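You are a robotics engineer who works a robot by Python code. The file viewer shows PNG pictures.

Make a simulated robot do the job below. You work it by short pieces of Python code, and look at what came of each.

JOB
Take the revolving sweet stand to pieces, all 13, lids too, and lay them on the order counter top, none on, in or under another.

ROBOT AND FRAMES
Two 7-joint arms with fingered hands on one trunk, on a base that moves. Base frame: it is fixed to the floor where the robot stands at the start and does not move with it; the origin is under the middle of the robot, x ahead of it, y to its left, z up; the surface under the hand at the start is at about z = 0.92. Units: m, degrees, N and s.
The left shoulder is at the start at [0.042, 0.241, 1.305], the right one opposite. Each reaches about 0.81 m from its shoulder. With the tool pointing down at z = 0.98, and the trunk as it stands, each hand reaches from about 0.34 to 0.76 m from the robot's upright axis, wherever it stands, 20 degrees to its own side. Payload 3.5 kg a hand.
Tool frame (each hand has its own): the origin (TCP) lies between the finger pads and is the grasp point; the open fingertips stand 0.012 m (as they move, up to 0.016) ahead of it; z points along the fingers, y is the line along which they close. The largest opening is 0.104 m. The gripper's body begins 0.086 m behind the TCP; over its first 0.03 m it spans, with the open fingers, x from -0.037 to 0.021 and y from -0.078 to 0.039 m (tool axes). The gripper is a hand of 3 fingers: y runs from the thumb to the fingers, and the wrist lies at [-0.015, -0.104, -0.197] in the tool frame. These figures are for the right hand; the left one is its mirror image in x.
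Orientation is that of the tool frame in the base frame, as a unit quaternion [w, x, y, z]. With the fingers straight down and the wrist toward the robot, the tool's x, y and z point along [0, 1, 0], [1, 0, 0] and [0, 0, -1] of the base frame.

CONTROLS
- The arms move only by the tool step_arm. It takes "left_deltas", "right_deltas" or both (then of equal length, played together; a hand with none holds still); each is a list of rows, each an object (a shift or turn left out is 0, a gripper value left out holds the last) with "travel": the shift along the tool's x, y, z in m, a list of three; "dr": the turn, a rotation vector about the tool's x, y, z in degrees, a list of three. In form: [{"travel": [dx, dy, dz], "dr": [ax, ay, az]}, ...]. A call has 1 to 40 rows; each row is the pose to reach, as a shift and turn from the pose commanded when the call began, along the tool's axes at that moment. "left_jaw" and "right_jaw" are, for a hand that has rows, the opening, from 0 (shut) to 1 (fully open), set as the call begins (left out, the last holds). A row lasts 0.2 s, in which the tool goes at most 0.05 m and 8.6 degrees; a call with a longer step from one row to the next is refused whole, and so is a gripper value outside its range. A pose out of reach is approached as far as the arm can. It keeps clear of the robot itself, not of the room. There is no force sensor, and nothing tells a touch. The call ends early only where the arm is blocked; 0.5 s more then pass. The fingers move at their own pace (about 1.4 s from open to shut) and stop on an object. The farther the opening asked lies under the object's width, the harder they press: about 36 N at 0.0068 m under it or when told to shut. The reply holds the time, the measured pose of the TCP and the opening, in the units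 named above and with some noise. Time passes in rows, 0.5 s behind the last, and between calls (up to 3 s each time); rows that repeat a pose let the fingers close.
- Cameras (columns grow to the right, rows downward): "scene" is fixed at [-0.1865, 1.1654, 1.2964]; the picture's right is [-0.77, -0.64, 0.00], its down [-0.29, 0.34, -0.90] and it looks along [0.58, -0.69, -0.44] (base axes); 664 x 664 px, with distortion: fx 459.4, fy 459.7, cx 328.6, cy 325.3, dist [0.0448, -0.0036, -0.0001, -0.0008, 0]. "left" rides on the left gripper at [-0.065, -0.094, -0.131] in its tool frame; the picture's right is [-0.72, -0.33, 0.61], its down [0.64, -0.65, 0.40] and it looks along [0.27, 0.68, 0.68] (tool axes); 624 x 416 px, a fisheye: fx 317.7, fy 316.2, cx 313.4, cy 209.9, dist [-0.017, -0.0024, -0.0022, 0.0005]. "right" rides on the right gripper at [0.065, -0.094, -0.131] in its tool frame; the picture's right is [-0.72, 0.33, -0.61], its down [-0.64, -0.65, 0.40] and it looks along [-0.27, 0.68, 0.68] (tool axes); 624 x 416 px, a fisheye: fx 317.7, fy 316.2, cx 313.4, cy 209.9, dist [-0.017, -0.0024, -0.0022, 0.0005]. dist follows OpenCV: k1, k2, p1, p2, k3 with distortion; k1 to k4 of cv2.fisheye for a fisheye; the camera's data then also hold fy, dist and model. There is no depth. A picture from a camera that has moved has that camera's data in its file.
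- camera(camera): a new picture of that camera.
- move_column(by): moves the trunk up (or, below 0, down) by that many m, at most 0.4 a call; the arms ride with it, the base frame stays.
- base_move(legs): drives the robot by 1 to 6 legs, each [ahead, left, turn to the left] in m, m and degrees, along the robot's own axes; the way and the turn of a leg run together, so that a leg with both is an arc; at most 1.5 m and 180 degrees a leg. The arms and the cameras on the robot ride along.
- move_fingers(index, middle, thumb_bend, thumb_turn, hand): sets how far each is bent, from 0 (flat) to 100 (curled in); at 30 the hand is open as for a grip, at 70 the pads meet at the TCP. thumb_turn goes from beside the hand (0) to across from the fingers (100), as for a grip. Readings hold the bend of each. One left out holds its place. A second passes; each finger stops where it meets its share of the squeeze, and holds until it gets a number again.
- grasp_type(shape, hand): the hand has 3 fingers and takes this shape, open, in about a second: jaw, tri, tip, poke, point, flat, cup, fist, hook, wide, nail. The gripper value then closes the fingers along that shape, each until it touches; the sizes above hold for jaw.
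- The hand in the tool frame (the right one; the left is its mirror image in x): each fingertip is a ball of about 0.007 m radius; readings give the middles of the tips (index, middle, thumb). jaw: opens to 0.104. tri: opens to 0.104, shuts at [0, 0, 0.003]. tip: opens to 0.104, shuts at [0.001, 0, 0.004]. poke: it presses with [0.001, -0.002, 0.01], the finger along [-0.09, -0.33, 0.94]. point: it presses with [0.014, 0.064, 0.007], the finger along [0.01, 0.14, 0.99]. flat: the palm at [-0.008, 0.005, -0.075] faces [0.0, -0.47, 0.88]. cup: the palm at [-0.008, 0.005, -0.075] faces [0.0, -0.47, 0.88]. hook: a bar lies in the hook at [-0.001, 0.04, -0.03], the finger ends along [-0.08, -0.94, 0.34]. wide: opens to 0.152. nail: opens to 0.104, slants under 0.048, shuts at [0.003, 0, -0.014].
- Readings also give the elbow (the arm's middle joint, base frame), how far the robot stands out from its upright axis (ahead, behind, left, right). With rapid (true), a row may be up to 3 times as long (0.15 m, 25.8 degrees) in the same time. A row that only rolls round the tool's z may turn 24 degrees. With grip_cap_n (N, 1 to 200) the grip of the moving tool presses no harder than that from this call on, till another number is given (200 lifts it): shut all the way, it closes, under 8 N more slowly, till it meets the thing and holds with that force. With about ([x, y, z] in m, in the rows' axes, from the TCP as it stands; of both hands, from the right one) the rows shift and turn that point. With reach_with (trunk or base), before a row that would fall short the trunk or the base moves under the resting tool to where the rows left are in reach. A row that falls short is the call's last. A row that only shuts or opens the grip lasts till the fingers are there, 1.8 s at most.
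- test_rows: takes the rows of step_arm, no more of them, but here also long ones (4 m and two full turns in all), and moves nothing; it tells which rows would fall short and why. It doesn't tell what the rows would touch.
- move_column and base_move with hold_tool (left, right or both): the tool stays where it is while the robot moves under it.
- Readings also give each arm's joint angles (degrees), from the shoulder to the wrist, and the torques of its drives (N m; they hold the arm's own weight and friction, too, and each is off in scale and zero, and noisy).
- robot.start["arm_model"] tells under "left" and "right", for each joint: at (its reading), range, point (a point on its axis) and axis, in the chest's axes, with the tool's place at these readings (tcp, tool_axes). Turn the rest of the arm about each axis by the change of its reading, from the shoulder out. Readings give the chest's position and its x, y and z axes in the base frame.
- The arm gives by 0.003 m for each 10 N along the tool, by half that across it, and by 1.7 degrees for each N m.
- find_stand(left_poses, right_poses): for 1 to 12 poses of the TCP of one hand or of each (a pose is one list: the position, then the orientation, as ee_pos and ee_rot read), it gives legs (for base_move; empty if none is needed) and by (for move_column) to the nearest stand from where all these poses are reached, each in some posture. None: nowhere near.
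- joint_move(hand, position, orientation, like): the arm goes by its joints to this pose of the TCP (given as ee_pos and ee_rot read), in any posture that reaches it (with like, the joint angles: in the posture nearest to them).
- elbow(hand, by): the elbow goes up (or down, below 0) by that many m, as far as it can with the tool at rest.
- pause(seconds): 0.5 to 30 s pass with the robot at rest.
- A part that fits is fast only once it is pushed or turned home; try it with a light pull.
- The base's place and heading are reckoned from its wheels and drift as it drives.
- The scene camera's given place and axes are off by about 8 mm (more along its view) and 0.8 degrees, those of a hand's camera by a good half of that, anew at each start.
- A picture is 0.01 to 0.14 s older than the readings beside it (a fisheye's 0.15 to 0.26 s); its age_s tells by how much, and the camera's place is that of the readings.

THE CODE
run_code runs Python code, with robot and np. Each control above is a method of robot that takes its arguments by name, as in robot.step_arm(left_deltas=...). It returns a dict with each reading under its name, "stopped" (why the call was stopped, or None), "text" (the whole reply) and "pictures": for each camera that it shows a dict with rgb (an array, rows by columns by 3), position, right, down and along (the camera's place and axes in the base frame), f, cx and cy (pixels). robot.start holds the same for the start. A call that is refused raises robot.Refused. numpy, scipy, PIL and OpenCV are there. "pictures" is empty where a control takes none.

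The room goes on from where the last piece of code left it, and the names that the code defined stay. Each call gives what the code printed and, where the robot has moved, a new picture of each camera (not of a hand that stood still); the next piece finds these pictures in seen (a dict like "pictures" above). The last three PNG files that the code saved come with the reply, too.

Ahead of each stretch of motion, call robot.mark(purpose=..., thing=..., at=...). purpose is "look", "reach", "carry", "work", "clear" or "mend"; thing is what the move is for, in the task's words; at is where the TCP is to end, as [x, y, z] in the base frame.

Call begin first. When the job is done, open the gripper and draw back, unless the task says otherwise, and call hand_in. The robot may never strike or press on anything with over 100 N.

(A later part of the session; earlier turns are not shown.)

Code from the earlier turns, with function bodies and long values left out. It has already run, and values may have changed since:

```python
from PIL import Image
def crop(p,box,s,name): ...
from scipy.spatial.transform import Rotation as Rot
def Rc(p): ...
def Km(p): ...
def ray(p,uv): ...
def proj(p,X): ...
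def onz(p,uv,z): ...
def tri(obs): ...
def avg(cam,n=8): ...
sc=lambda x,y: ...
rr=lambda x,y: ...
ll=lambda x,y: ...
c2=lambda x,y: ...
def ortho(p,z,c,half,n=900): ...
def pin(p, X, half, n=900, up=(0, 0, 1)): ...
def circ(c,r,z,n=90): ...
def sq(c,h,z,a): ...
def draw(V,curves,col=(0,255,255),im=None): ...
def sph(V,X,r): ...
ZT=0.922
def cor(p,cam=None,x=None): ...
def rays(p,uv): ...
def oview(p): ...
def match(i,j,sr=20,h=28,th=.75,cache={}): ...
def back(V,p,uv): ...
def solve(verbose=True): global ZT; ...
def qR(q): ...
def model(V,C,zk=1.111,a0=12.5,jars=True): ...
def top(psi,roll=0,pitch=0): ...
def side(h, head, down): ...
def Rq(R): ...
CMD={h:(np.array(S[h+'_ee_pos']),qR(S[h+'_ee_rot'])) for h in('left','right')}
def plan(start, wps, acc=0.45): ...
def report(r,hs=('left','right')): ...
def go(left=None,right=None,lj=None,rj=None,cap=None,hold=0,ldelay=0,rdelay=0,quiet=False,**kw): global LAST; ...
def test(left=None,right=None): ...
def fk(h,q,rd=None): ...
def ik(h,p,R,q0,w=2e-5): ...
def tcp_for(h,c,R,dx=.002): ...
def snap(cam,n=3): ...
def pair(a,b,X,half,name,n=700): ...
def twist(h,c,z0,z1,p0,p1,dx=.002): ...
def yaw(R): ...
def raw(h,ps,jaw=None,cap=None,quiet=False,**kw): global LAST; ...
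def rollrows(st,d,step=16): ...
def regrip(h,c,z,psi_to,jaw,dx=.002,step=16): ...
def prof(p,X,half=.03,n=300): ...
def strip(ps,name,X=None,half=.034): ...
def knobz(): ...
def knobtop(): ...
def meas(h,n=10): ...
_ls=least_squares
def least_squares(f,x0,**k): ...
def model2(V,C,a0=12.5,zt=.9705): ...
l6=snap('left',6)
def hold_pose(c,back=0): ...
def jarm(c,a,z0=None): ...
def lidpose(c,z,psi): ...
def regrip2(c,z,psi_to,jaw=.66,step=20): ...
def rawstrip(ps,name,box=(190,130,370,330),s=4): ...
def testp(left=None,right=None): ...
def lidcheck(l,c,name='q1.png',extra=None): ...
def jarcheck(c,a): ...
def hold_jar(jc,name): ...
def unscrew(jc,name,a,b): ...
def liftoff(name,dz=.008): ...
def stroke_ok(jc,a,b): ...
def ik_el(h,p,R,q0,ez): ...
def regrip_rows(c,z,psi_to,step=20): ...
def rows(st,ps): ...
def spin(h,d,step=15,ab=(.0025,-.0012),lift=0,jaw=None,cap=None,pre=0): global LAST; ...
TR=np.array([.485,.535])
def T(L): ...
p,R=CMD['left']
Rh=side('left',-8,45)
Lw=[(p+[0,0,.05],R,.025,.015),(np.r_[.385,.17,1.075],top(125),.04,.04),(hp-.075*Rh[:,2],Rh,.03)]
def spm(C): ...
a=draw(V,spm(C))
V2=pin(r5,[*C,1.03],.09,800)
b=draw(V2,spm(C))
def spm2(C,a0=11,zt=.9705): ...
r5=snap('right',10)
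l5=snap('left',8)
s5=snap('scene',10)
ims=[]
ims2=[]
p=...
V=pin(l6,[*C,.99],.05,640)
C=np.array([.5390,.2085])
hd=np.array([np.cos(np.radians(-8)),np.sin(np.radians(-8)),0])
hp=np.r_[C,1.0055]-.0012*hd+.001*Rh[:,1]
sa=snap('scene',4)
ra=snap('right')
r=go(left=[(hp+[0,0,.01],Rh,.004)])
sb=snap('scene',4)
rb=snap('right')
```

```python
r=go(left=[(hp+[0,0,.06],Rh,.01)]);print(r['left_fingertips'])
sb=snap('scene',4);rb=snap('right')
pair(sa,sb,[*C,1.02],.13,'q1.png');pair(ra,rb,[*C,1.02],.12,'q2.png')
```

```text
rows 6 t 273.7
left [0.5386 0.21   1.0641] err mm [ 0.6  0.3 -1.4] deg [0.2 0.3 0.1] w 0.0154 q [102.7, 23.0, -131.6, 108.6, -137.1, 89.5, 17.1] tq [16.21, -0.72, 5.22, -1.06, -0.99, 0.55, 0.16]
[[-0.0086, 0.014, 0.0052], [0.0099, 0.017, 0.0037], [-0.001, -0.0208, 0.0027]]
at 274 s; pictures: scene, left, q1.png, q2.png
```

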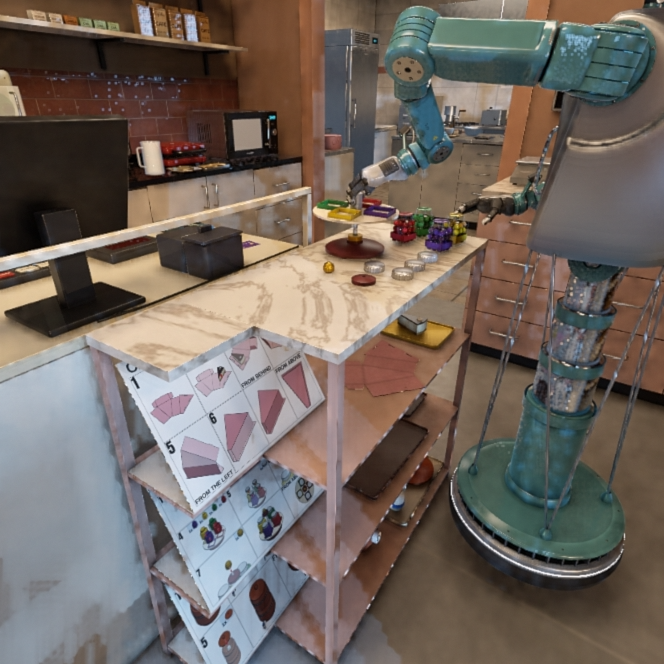

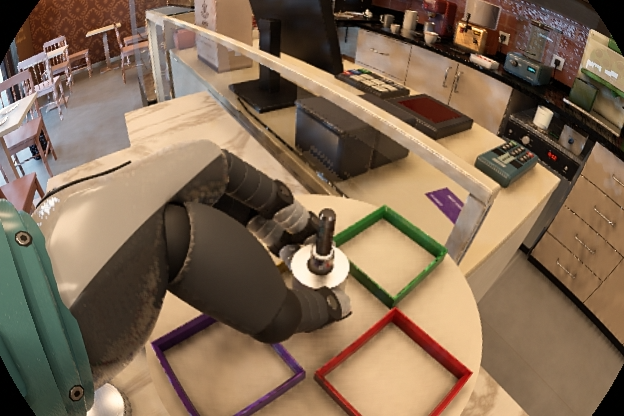

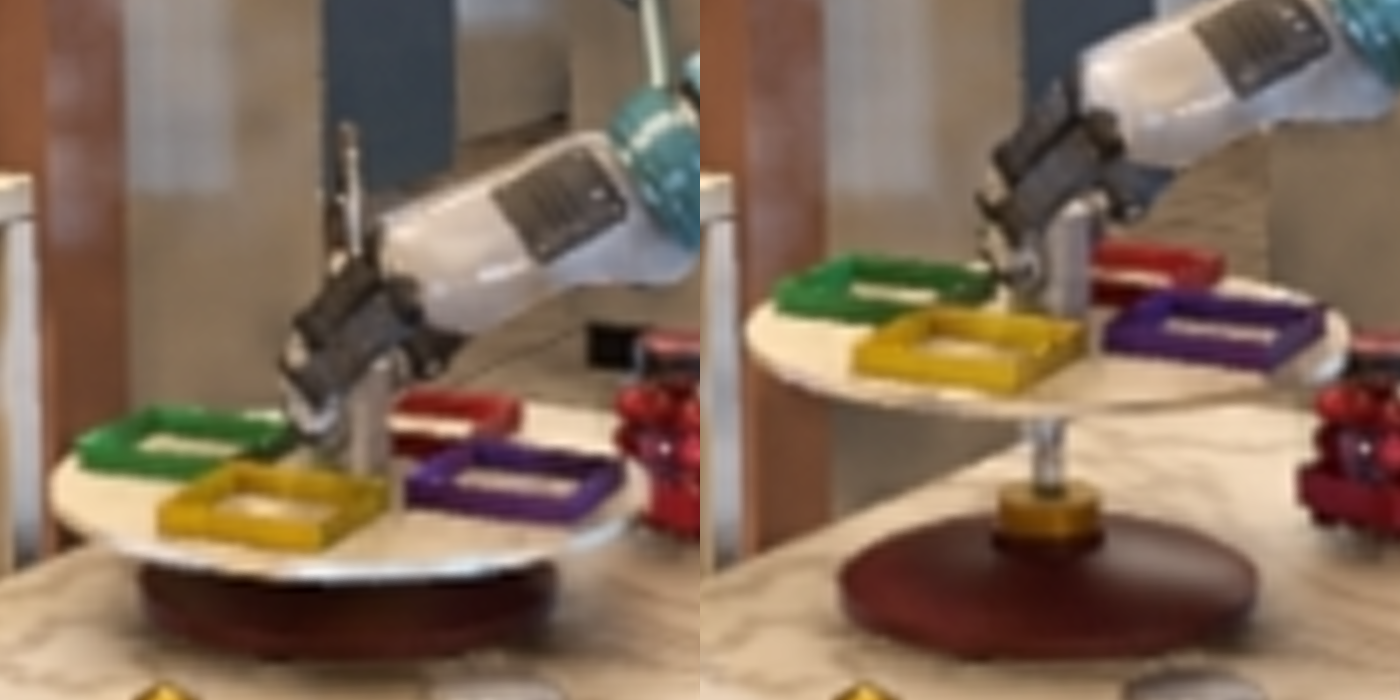

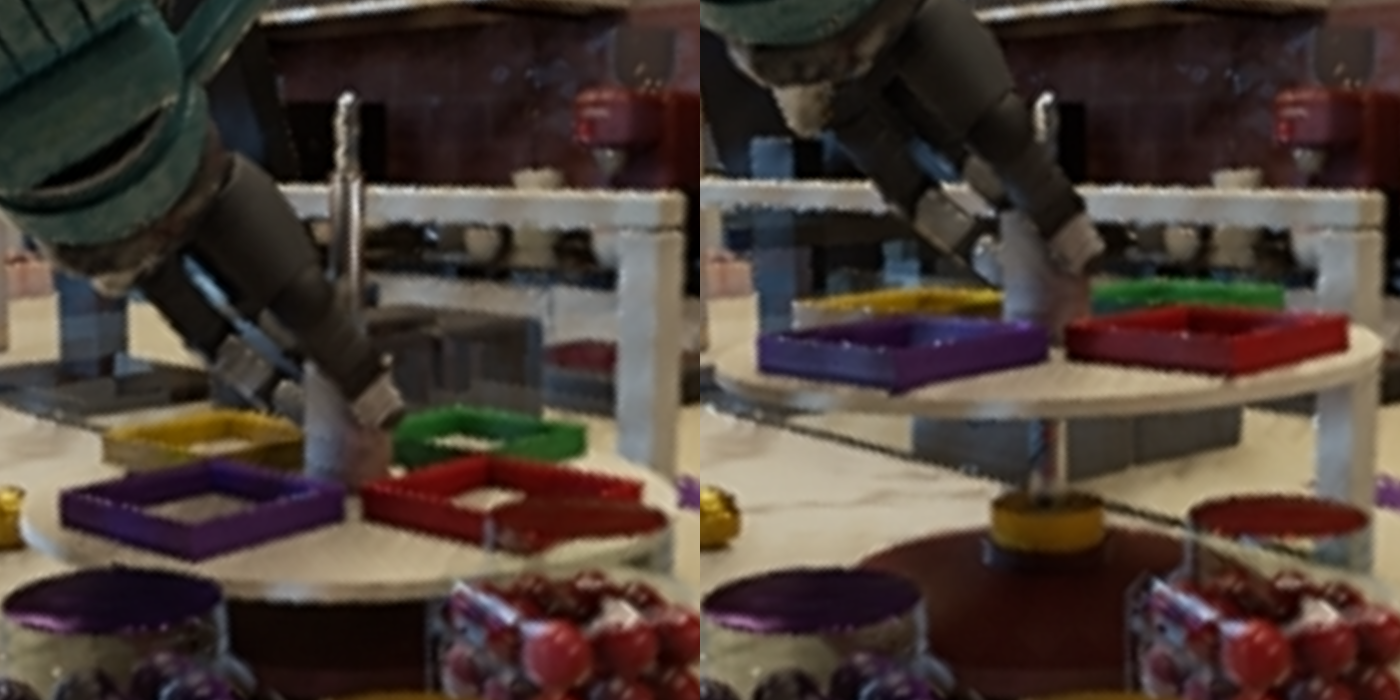

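```python
R2=side('left',20,45);hd2=np.array([np.cos(np.radians(20)),np.sin(np.radians(20)),0])
d=np.r_[TR,.9605]
robot.mark(purpose='carry',thing='revolving tray to the counter top',at=[float(x) for x in d])
Lw=[(hp+[0,0,.145],Rh,.012),(hp+[0,0,.18],Rh,.02,.015),(np.r_[TR+[.003,-.01],1.17],R2,.035,.07),(d+[0,0,.02],R2,.03)]
if testp(Lw): r=go(left=Lw)
sb=snap('scene',6);lb=snap('left')
V=pin(sb,[*TR,.95],.14,900);a=draw(V,[circ(TR,.11,ZT),circ(TR,.11,ZT+.02)])
V=pin(sb,[*C,.99],.14,900)
Image.fromarray(np.hstack([a,V['rgb']])).save('q1.png')
```

```text
25 rows: every row is in reach
rows 25 t 279.7
left [0.4847 0.5366 0.9806] err mm [-0.3  1.6  0.1] deg [ 0.2 -0.   0.3] w 0.016 q [85.5, 59.9, -126.8, 94.1, -153.2, 77.8, 12.3] tq [13.29, 1.97, 4.41, -0.93, -0.86, 0.87, 0.15]
at 280 s; pictures: scene, left, q1.png
```

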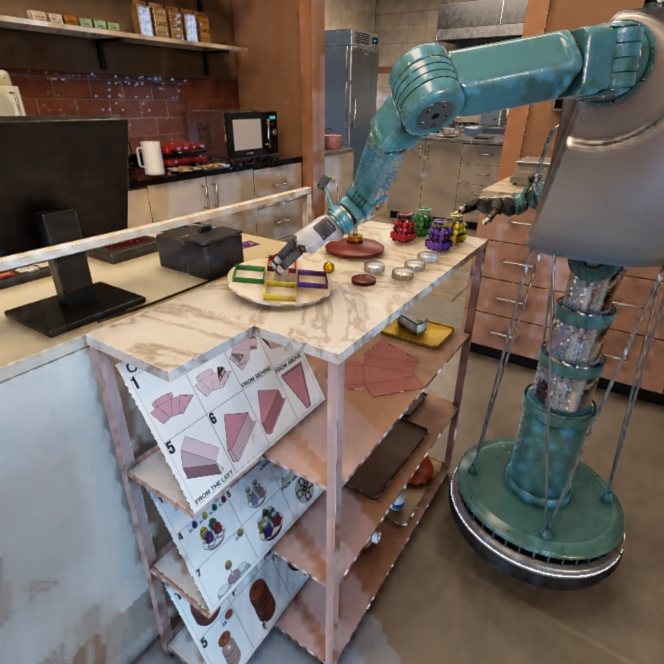

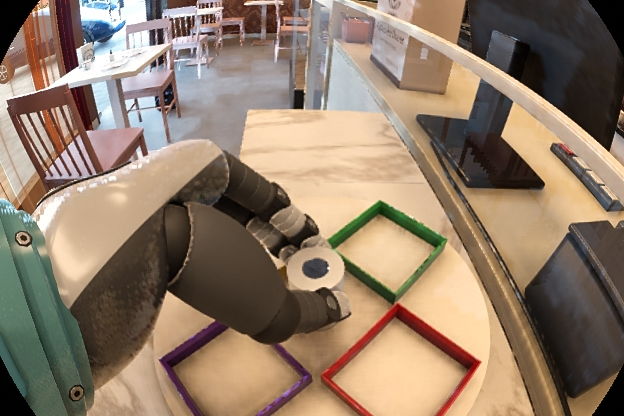

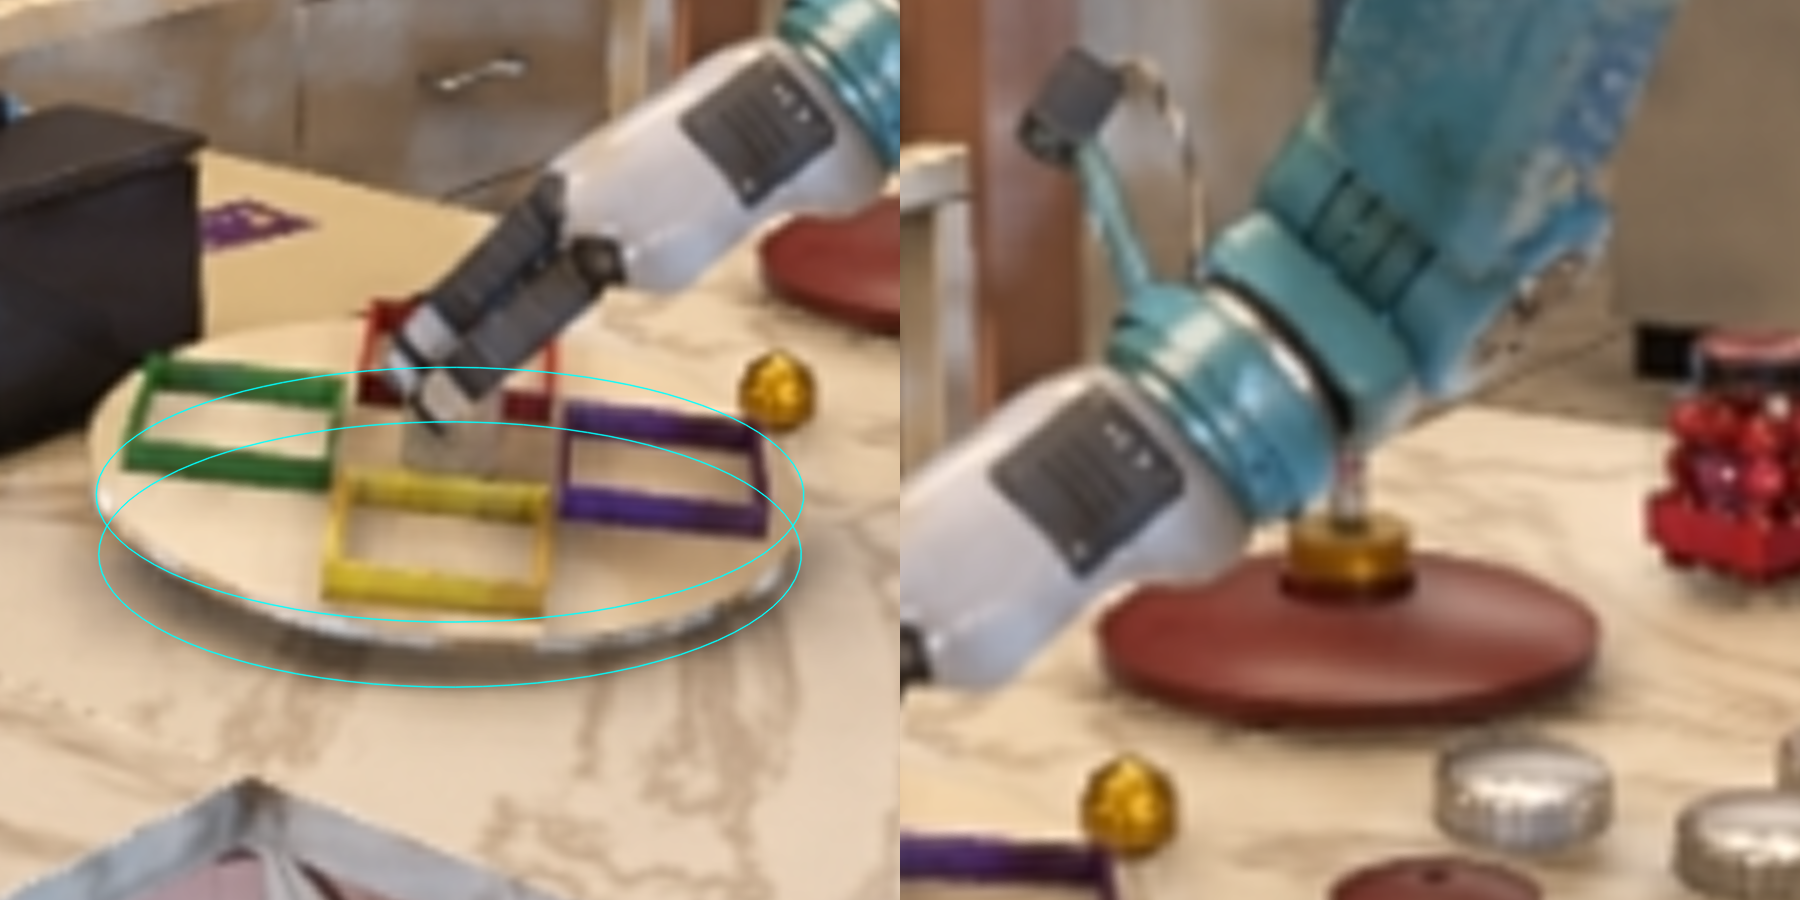

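```python
def sock(k,z=.012):
    a=90*k;c=.0665*np.array([np.cos(np.radians(a)),np.sin(np.radians(a))]);return sq(c,.031,z,a)[:4]
obsL=np.array([(381,201),(447,241),(395,294),(398,304),(481,362),(321,376),(313,377),(159,358)],float)
obsS=np.array([(150,357),(342,378),(125,447),(333,470),(553,490),(545,590),(325,570),(565,403),(757,420),(768,512)],float)
VS_=pin(sb,[*TR,.95],.14,900)
pts=np.vstack([sock(k) for k in range(4)])
def W(x): return pts@(Rot.from_rotvec([x[3],x[4],0])*Rot.from_euler('z',x[5])).as_matrix().T+x[:3]
def f(x):
    out=[]
    for p,o,s_ in((lb,obsL,1.5),(VS_,obsS,8)):
        u=proj(p,W(x));dd=o[:,None]-u[None];i=np.linalg.norm(dd,axis=2).argmin(1);out.append(dd[np.arange(len(o)),i].ravel()/s_)
    return np.concatenate(out)
r_=_ls(f,[*TR,.945,0,np.radians(-9),np.radians(39)],loss='soft_l1',x_scale=[.01,.01,.01,.1,.1,.1]);x=r_.x
print(x[:3],np.degrees(x[3:]),np.round(r_.fun,1))
```

```text
[0.4906 0.5344 0.9449] [-0.8757 -8.4195 43.9034] [ 0.8 -1.3  0.6  0.4 -0.2 -1.1  0.9 -0.3  0.4 -0.1  0.  -0.1  2.8  0.7 -0.9 -2.1  0.6  0.8  0.6  0.9  1.1  1.2 -0.   0.3  0.   0.8  1.7  0.1  1.3  0.4  0.9  1.1  0.8  0.7  1.4  0.9]
at 280 s; pictures: none, as the robot has not moved
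```

```python
R3=Rot.from_rotvec([-x[3],-x[4],0]).as_matrix()@R2
p,_=CMD['left']
Lw=[(p+[0,0,-.008],R3,.004),(np.r_[p[:2],.9595],R3,.005)]
if testp(Lw): r=go(left=Lw)
sb=snap('scene',6);lb=snap('left')
V=pin(sb,[*TR,.95],.14,900);a=draw(V,[circ(TR,.11,ZT),circ(TR,.11,ZT+.005)]);Image.fromarray(a).save('q1.png')
```

```text
6 rows: every row is in reach
rows 6 t 281.2
left [0.4847 0.5345 0.9615] err mm [-0.3 -0.5  2. ] deg [-0.2 -0.1 -0.2] w 0.016 q [84.4, 56.1, -126.6, 88.5, -146.4, 77.0, 3.9] tq [11.59, 1.21, 3.84, -1.69, -0.71, 0.53, 0.11]
at 281 s; pictures: scene, left, q1.png
```

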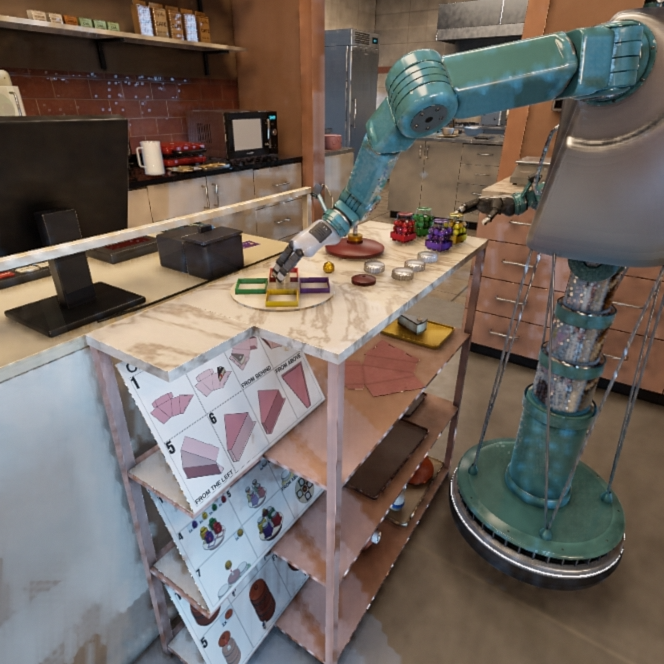

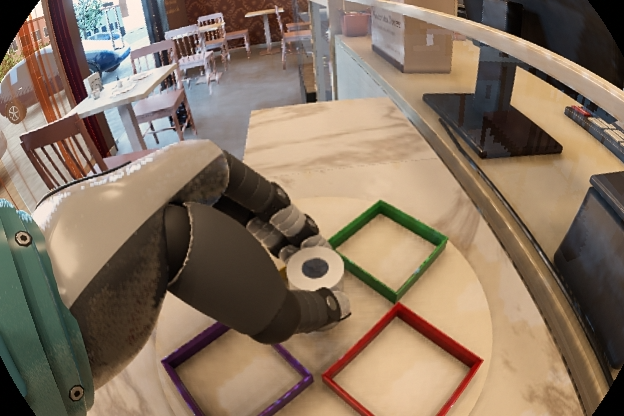

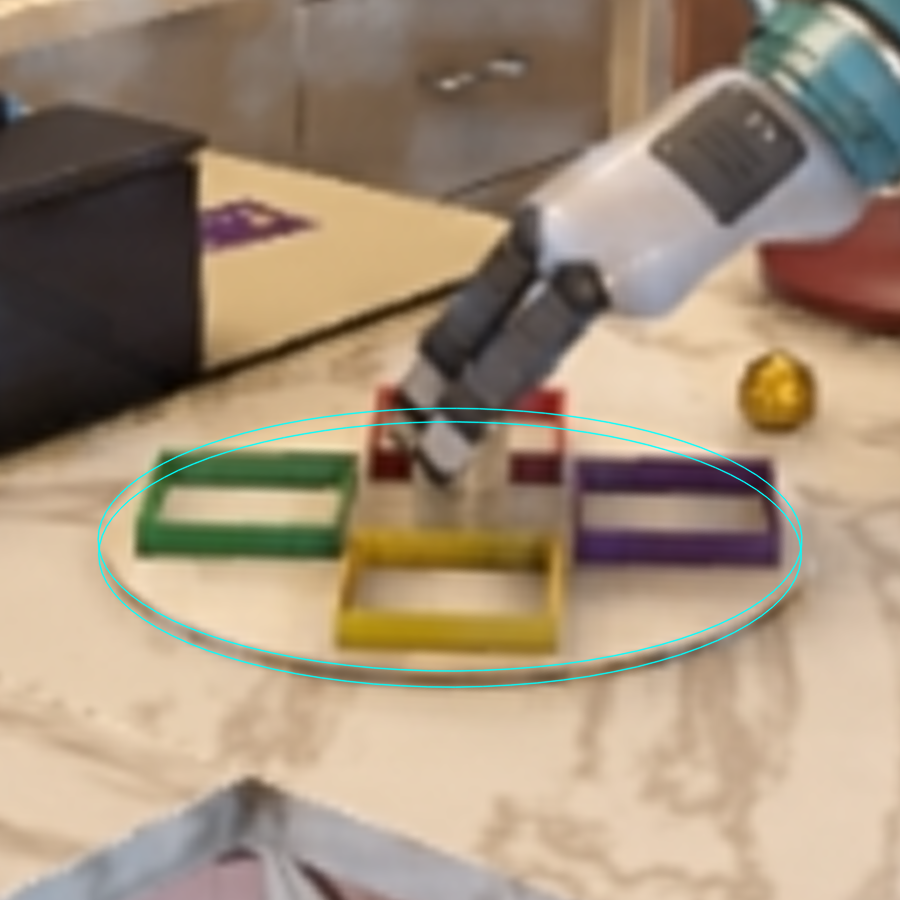

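```python
p,R=CMD['left'];Rr_=side('left',-12,61);rp=np.r_[C,.9635];RG=np.array([.575,.365])
Lw=[(p-.05*R[:,2],R,.025,.02),(np.r_[.44,.40,1.06],side('left',5,58),.04,.05),(rp-.11*Rr_[:,2]+[-.01,.01,0],Rr_,.04,.02),(rp-.075*Rr_[:,2],Rr_,.025)]
R4=side('left',5,61)
testp(Lw+[(rp,Rr_,.04),(rp+[0,0,.18],Rr_,.04),(np.r_[RG,1.1],R4,.04),(np.r_[RG,.935],R4,.04)])
if testp(Lw):
    robot.mark(purpose='clear',thing='revolving tray',at=[float(v) for v in p-.05*R[:,2]])
    go(left=[],lj=.6,quiet=True)
    robot.mark(purpose='reach',thing='brass ring on the spindle',at=[float(v) for v in rp])
    r=go(left=Lw)
l5=snap('left',6);r5=snap('right',6);s5=snap('scene',6)
def rgm(C): return [circ(C,.019,.965),circ(C,.019,.953),circ(C,.021,.953),circ(C,.021,.948),circ(C,.006,.965)]
ims=[];ims2=[]
for p in (l5,r5,s5):
    V=pin(p,[*C,.957],.045,640);ims.append(V['rgb']);ims2.append(draw(V,rgm(C)))
Image.fromarray(np.vstack([np.hstack(ims),np.hstack(ims2)])).save('q1.png')
```

```text
28 rows: every row is in reach
12 rows: every row is in reach
rows 12 t 285.6
left [0.5037 0.2161 1.0293] err mm [0.3 0.  0.2] deg [ 0.3 -0.1 -0. ] w 0.0608 q [92.3, 31.0, -118.2, 109.1, -136.0, 93.7, -4.0] tq [13.36, 0.15, 4.17, -0.36, -0.53, 0.41, 0.12]
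at 286 s; pictures: scene, left, q1.png
```

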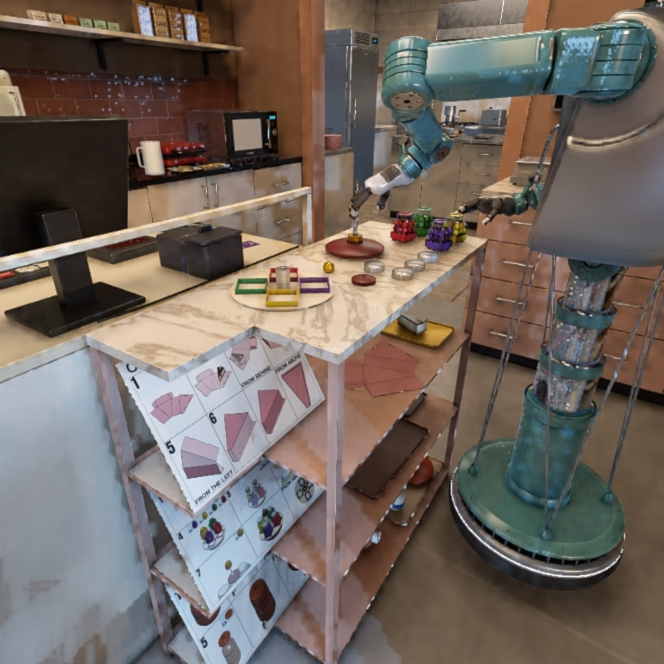

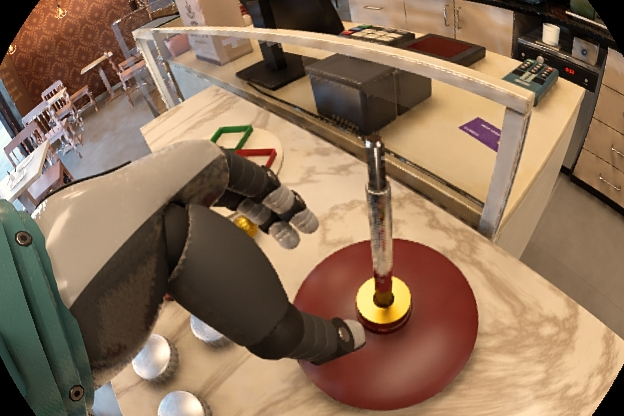

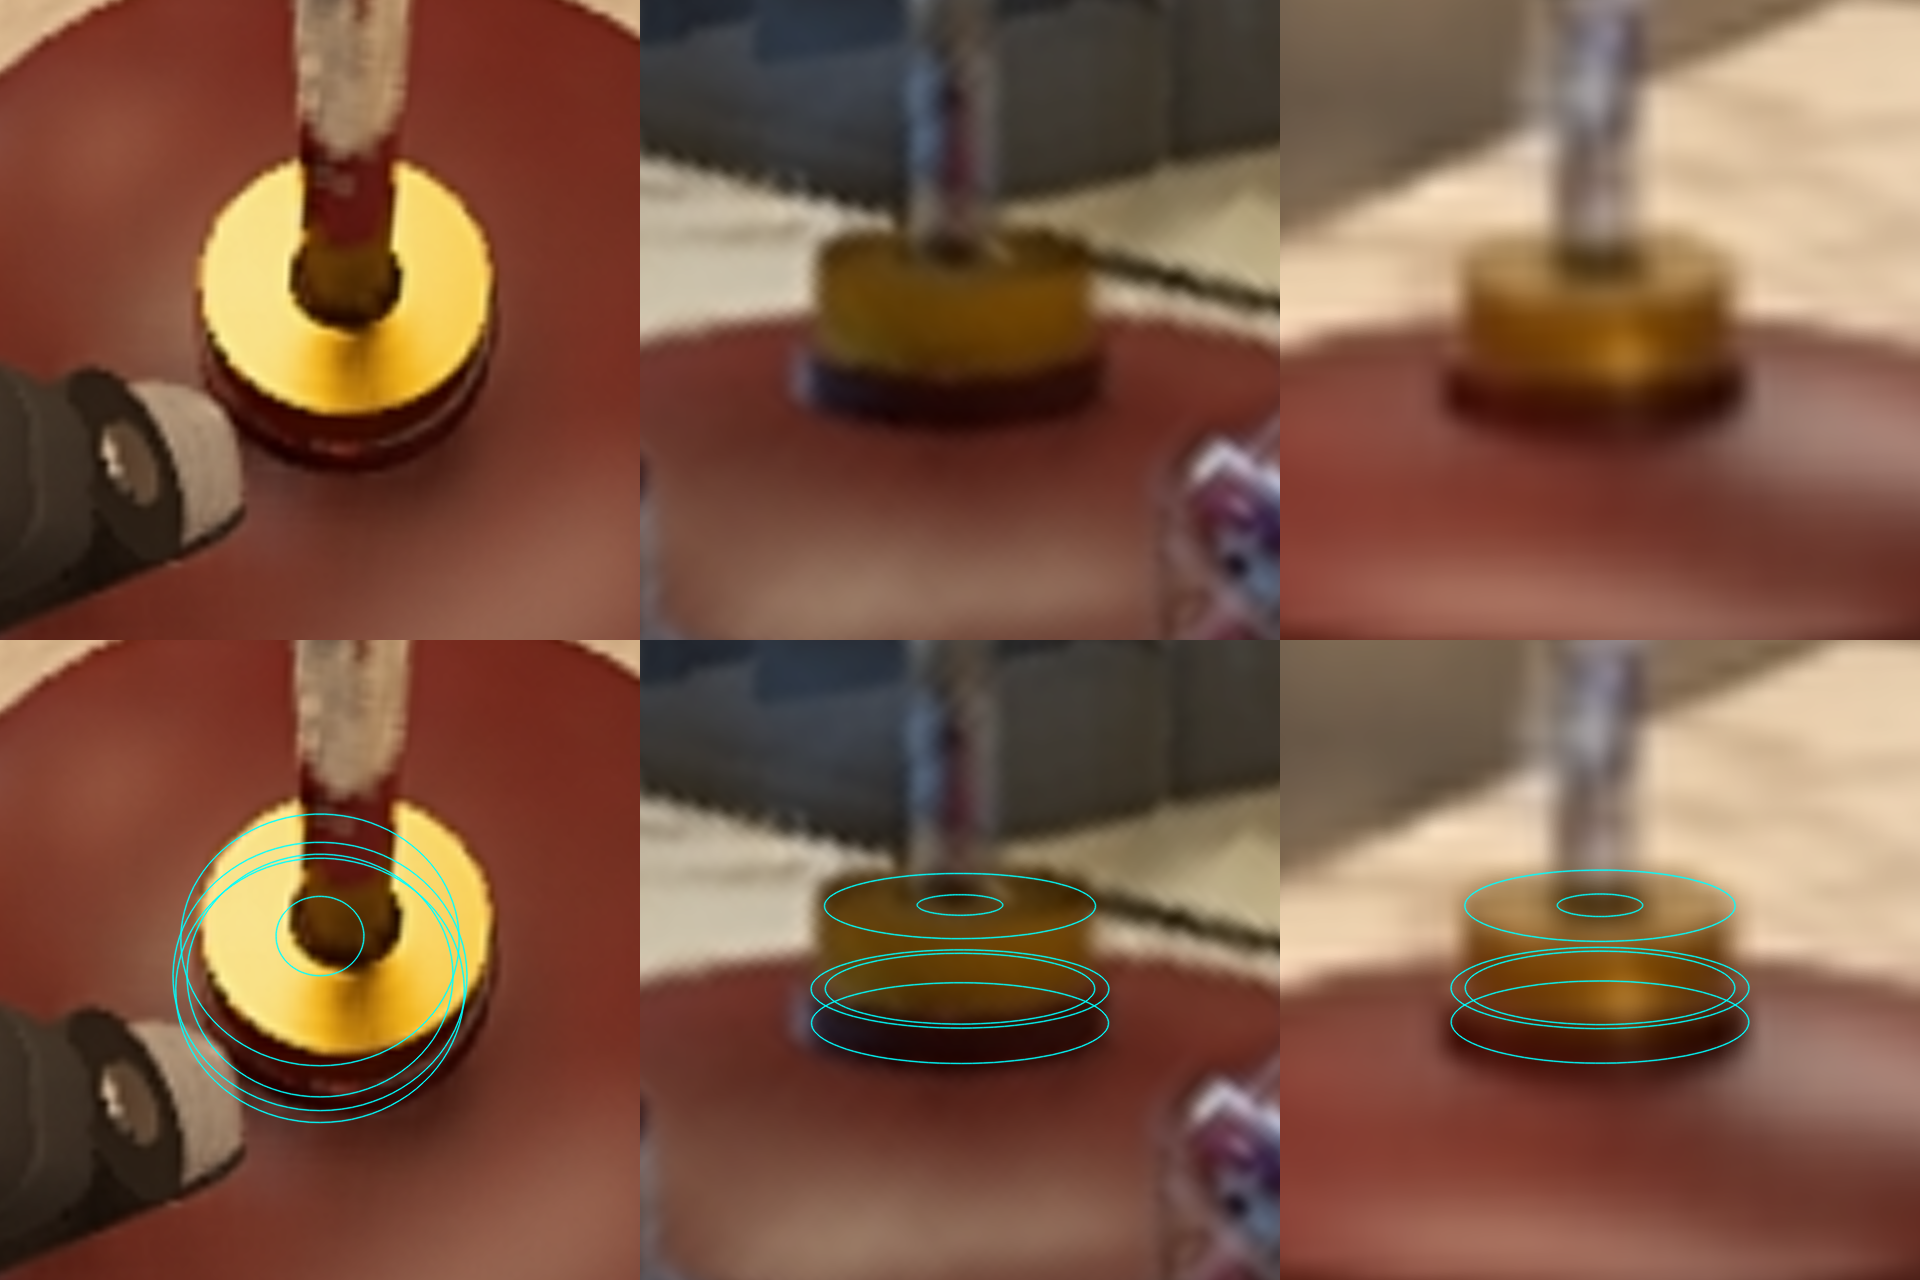

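```python
l5=snap('left',6);print(l5['age_s'])
V=pin(l5,[*C,.957],.045,640)
Vb=pin(l5,[*C,1.02],.11,640)
Image.fromarray(np.hstack([draw(V,rgm(C)),draw(Vb,[circ(C,.006,1.079),circ(C,.004,1.105),circ(C,.078,.935),circ(C,.019,.965)])])).save('q1.png')
print(l5['raw']['position'],CMD['left'][0]+CMD['left'][1]@[-.0643,-.0945,-.1326])
```

```text
0.192
[0.478  0.1257 1.1759] [0.4759 0.1253 1.1762]
at 286 s; pictures: q1.png
```

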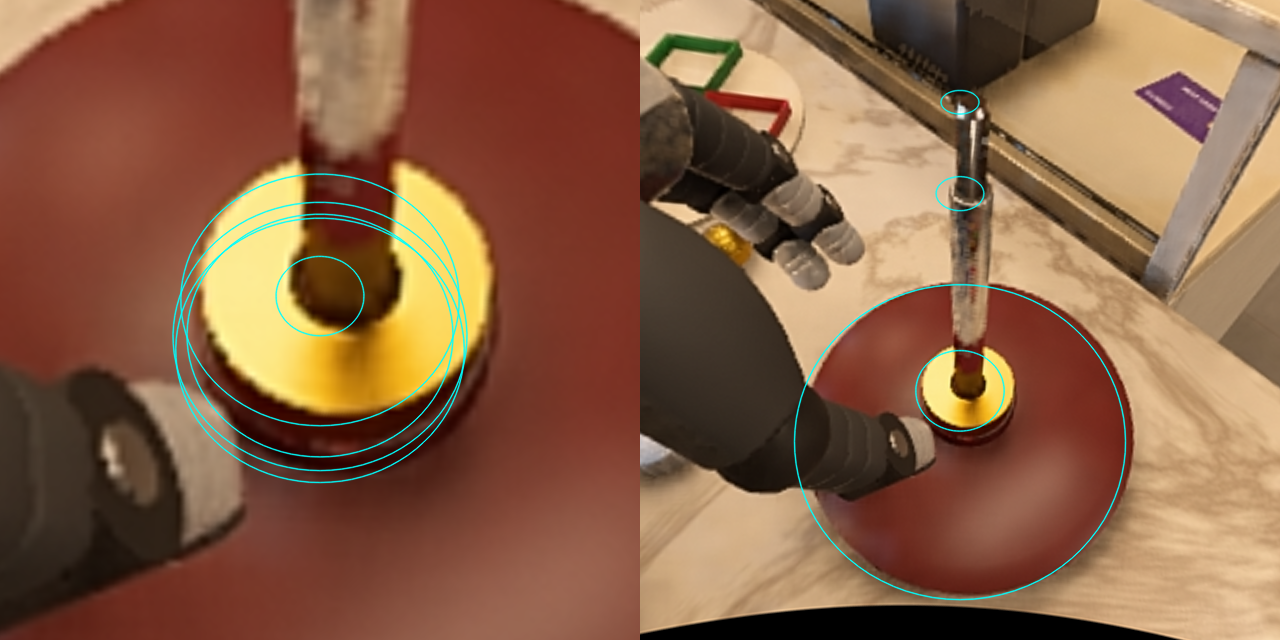

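```python
C=np.array([.5398,.208]);rp=np.r_[C,.9645]+.0008*Rr_[:,1]
go(left=[(rp,Rr_,.02)])
r=go(left=[],lj=0,cap=14);print(r['left_fingertips'])
ra=snap('right');sa=snap('scene')
robot.mark(purpose='carry',thing='brass ring up off the spindle',at=[float(v) for v in rp+[0,0,.17]])
r=go(left=[(rp+[0,0,.012],Rr_,.004)]);print(r['left_fingertips'])
rb=snap('right');sb=snap('scene')
pair(ra,rb,[*C,.97],.06,'q1.png');pair(sa,sb,[*C,.97],.09,'q2.png')
```

```text
rows 5 t 286.9
left [0.5399 0.2082 0.9654] err mm [-0.1 -0.6  0.9] deg [ 0.2 -0.2 -0.2] w 0.0608 q [84.2, 24.3, -119.7, 92.1, -139.9, 84.9, -5.8] tq [14.75, 0.72, 3.86, -0.01, -0.54, 0.43, 0.11]
rows 1 t 289.0
left [0.54   0.2083 0.965 ] err mm [ 0.  -0.5  0.5] deg [ 0.2 -0.2 -0.2] w 0.0335 q [84.3, 24.3, -119.7, 92.2, -139.9, 85.0, -5.8] tq [14.78, -0.16, 4.02, 0.21, -0.3, 0.31, 0.08]
[[-0.006, 0.0232, 0.0043], [0.0105, 0.0249, 0.004], [0.0, -0.0242, 0.002]]
rows 3 t 290.0
left [0.5398 0.2086 0.9772] err mm [-0.2 -0.2  0.7] deg [ 0.1 -0.1 -0.2] w 0.0322 q [85.6, 25.1, -119.2, 93.8, -139.2, 85.9, -6.2] tq [15.24, 1.06, 4.05, -0.31, -0.38, 0.72, 0.01]
[[-0.006, 0.022, 0.0041], [0.011, 0.0224, 0.0044], [0.0, -0.0242, 0.002]]
at 290 s; pictures: scene, left, q1.png, q2.png
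```

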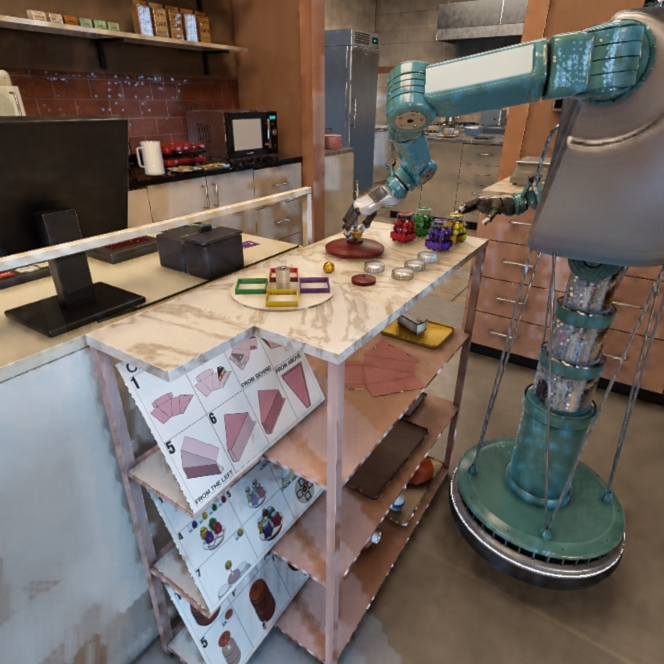

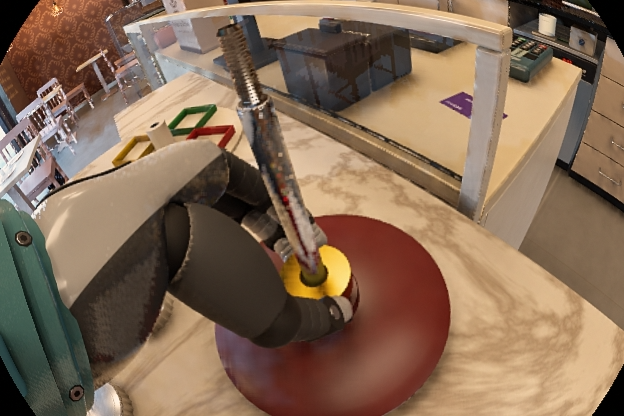

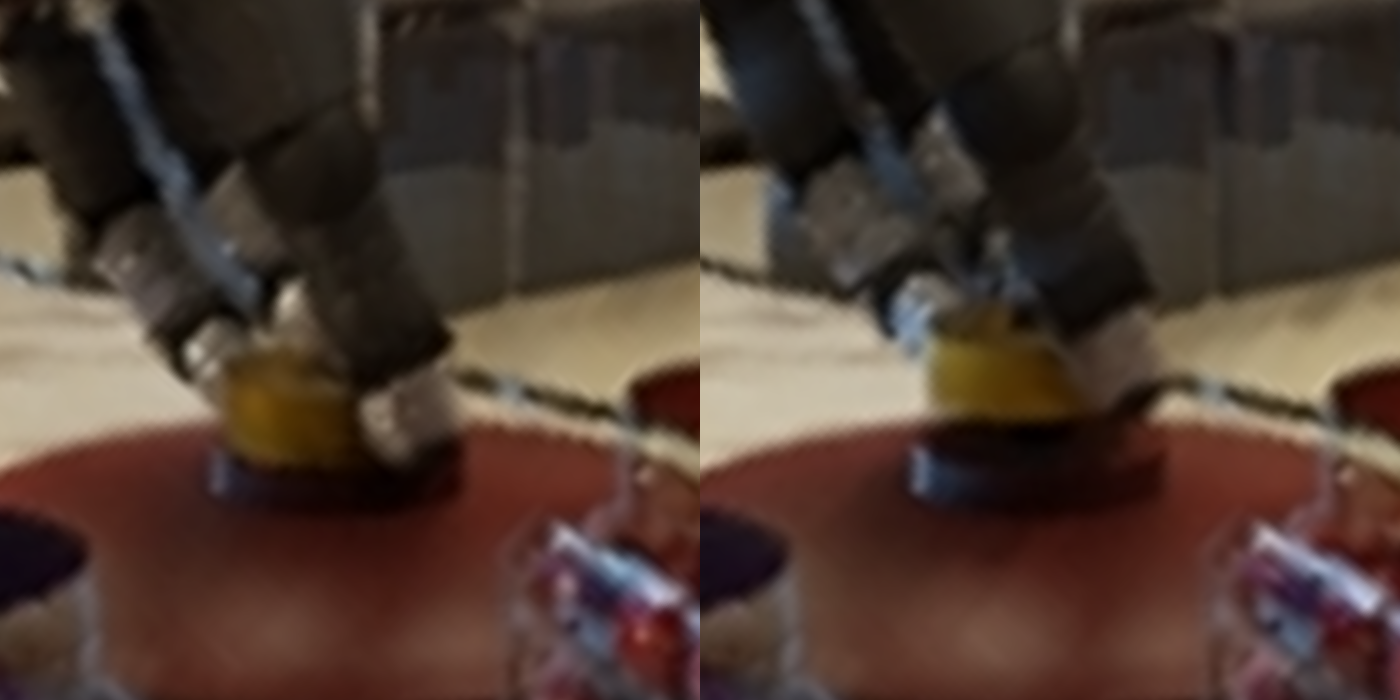

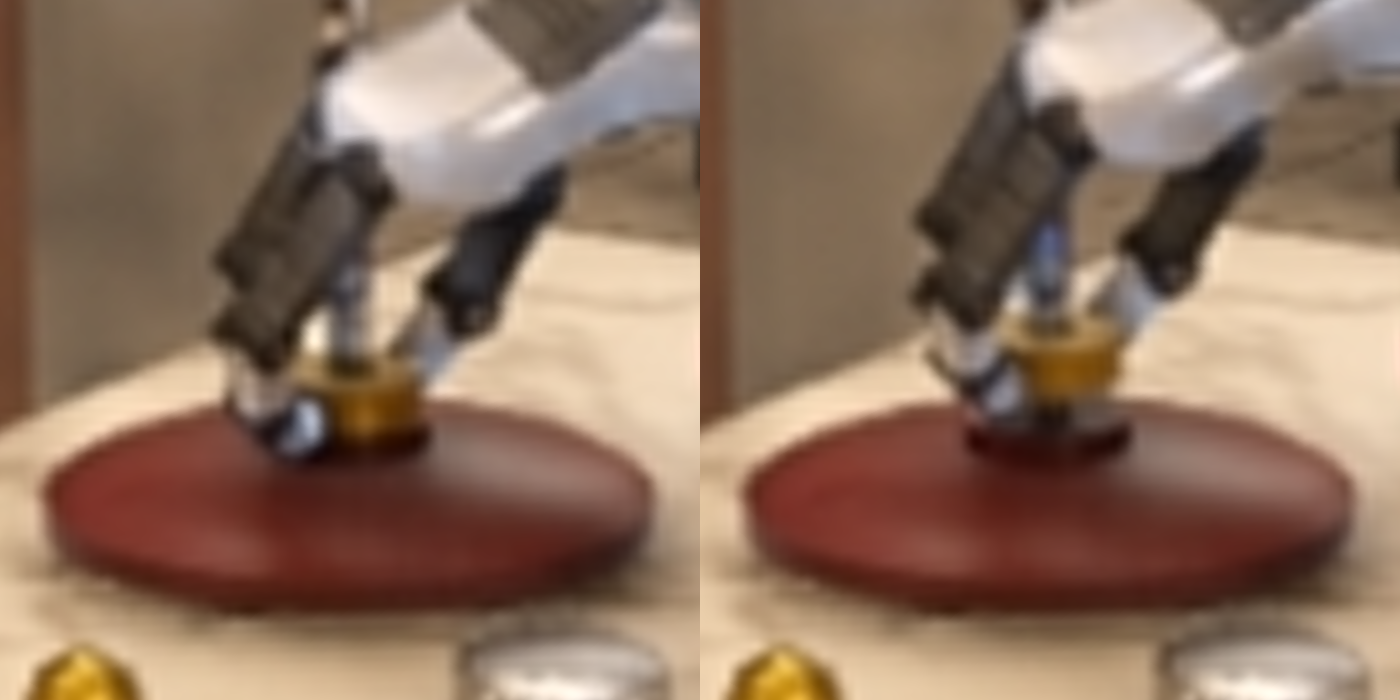

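```python
R4=side('left',0,64);d=np.r_[RG,ZT+.0155]
Lw=[(rp+[0,0,.155],Rr_,.015),(rp+[0,0,.19],Rr_,.02,.015),(np.r_[RG-[.005,.005],1.14],R4,.035,.06),(d+[0,0,.012],R4,.035),(d,R4,.005)]
if testp(Lw):
    robot.mark(purpose='carry',thing='brass ring to the counter top',at=[float(v) for v in d])
    r=go(left=Lw)
sb=snap('scene',6);lb=snap('left')
V=pin(sb,[*RG,.935],.05,700);a=draw(V,[circ(RG,.019,ZT)])
V=pin(lb,[*RG,.93],.05,700);b=draw(V,[circ(RG,.019,ZT+.012)])
Image.fromarray(np.hstack([a,b])).save('q1.png')
```

```text
24 rows: every row is in reach
rows 24 t 295.1
left [0.5747 0.3648 0.9359] err mm [-0.3 -0.2  0.9] deg [ 0.1 -0.1 -0.1] w 0.0322 q [80.4, 34.3, -118.5, 73.9, -136.4, 72.1, -16.7] tq [14.08, 0.55, 3.07, -0.46, -0.33, 0.32, 0.09]
at 295 s; pictures: scene, left, q1.png
```

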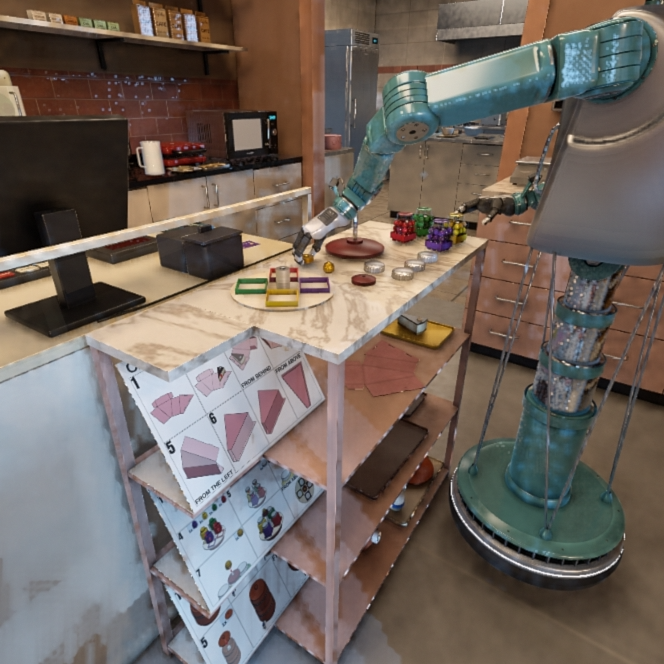

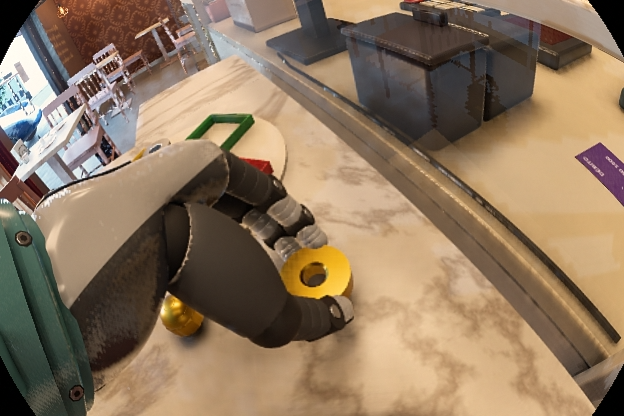

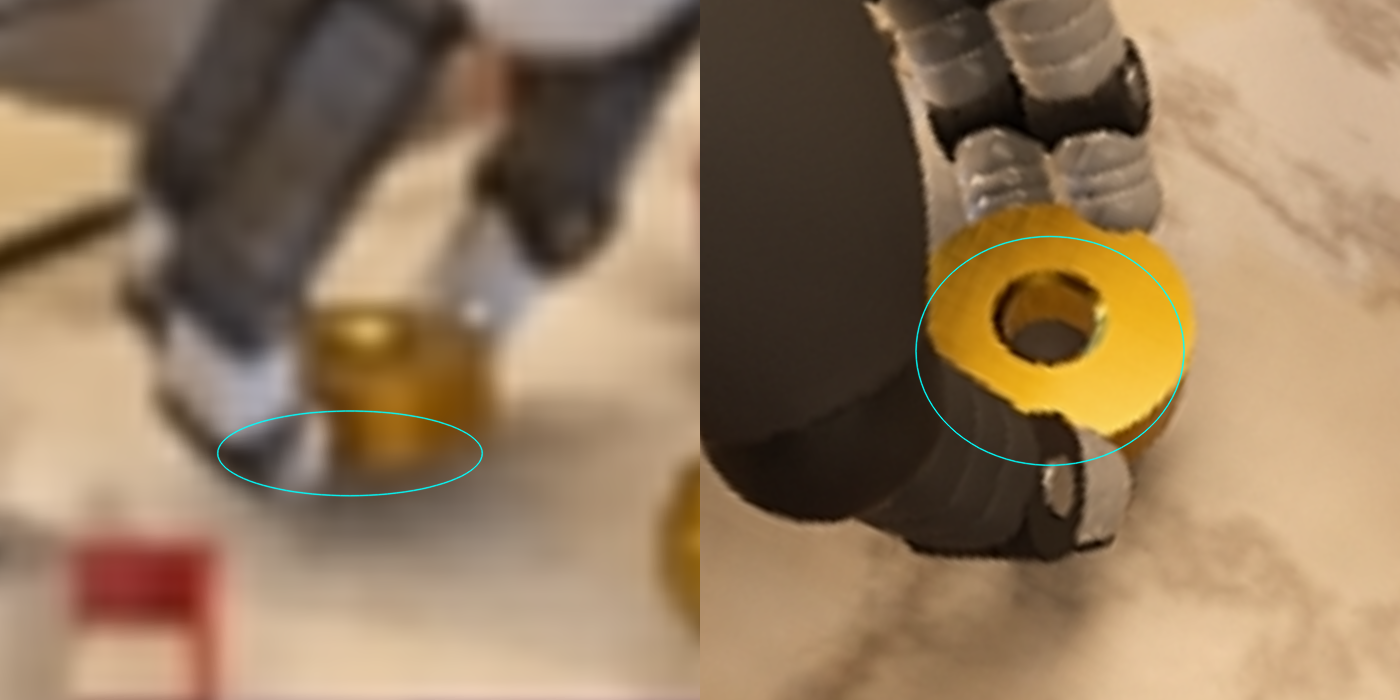

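```python
p,R=CMD['left'];pr,Rr2=CMD['right']
e=np.r_[.45,.38,1.17]
Lw=[(p-.04*R[:,2],R,.02,.015),(e,R,.04)]
Rw=[(pr-.04*Rr2[:,2],Rr2,.02,.015),(np.r_[.35,-.17,1.10],side('right',75,35),.03)]
if testp(Lw,Rw):
    robot.mark(purpose='clear',thing='brass ring; both hands clear of the pieces',at=[float(v) for v in e])
    go(left=[],lj=.62,quiet=True)
    r=go(left=Lw,right=Rw,lj=1,rj=1)
sF=snap('scene',8);lF=snap('left',4);rF=snap('right',4)
crop(sF,(215,175,500,320),5.5,'f1.png')
crop(lF,(0,0,624,416),2.4,'f2.png')
crop(rF,(0,100,400,416),3.2,'f3.png')
```

```text
10 rows: right hand would fall short: row 7, 8, 9, 10 (row 7: joint 4 at its end (1 is at the shoulder); short by 0.008 m and 1.0 degrees; the last pose is in reach with the trunk moved by 0.05 m; with reach_with the robot looks for a place from which the rows are in reach)
at 295 s; pictures: scene, f1.png, f2.png, f3.png
```

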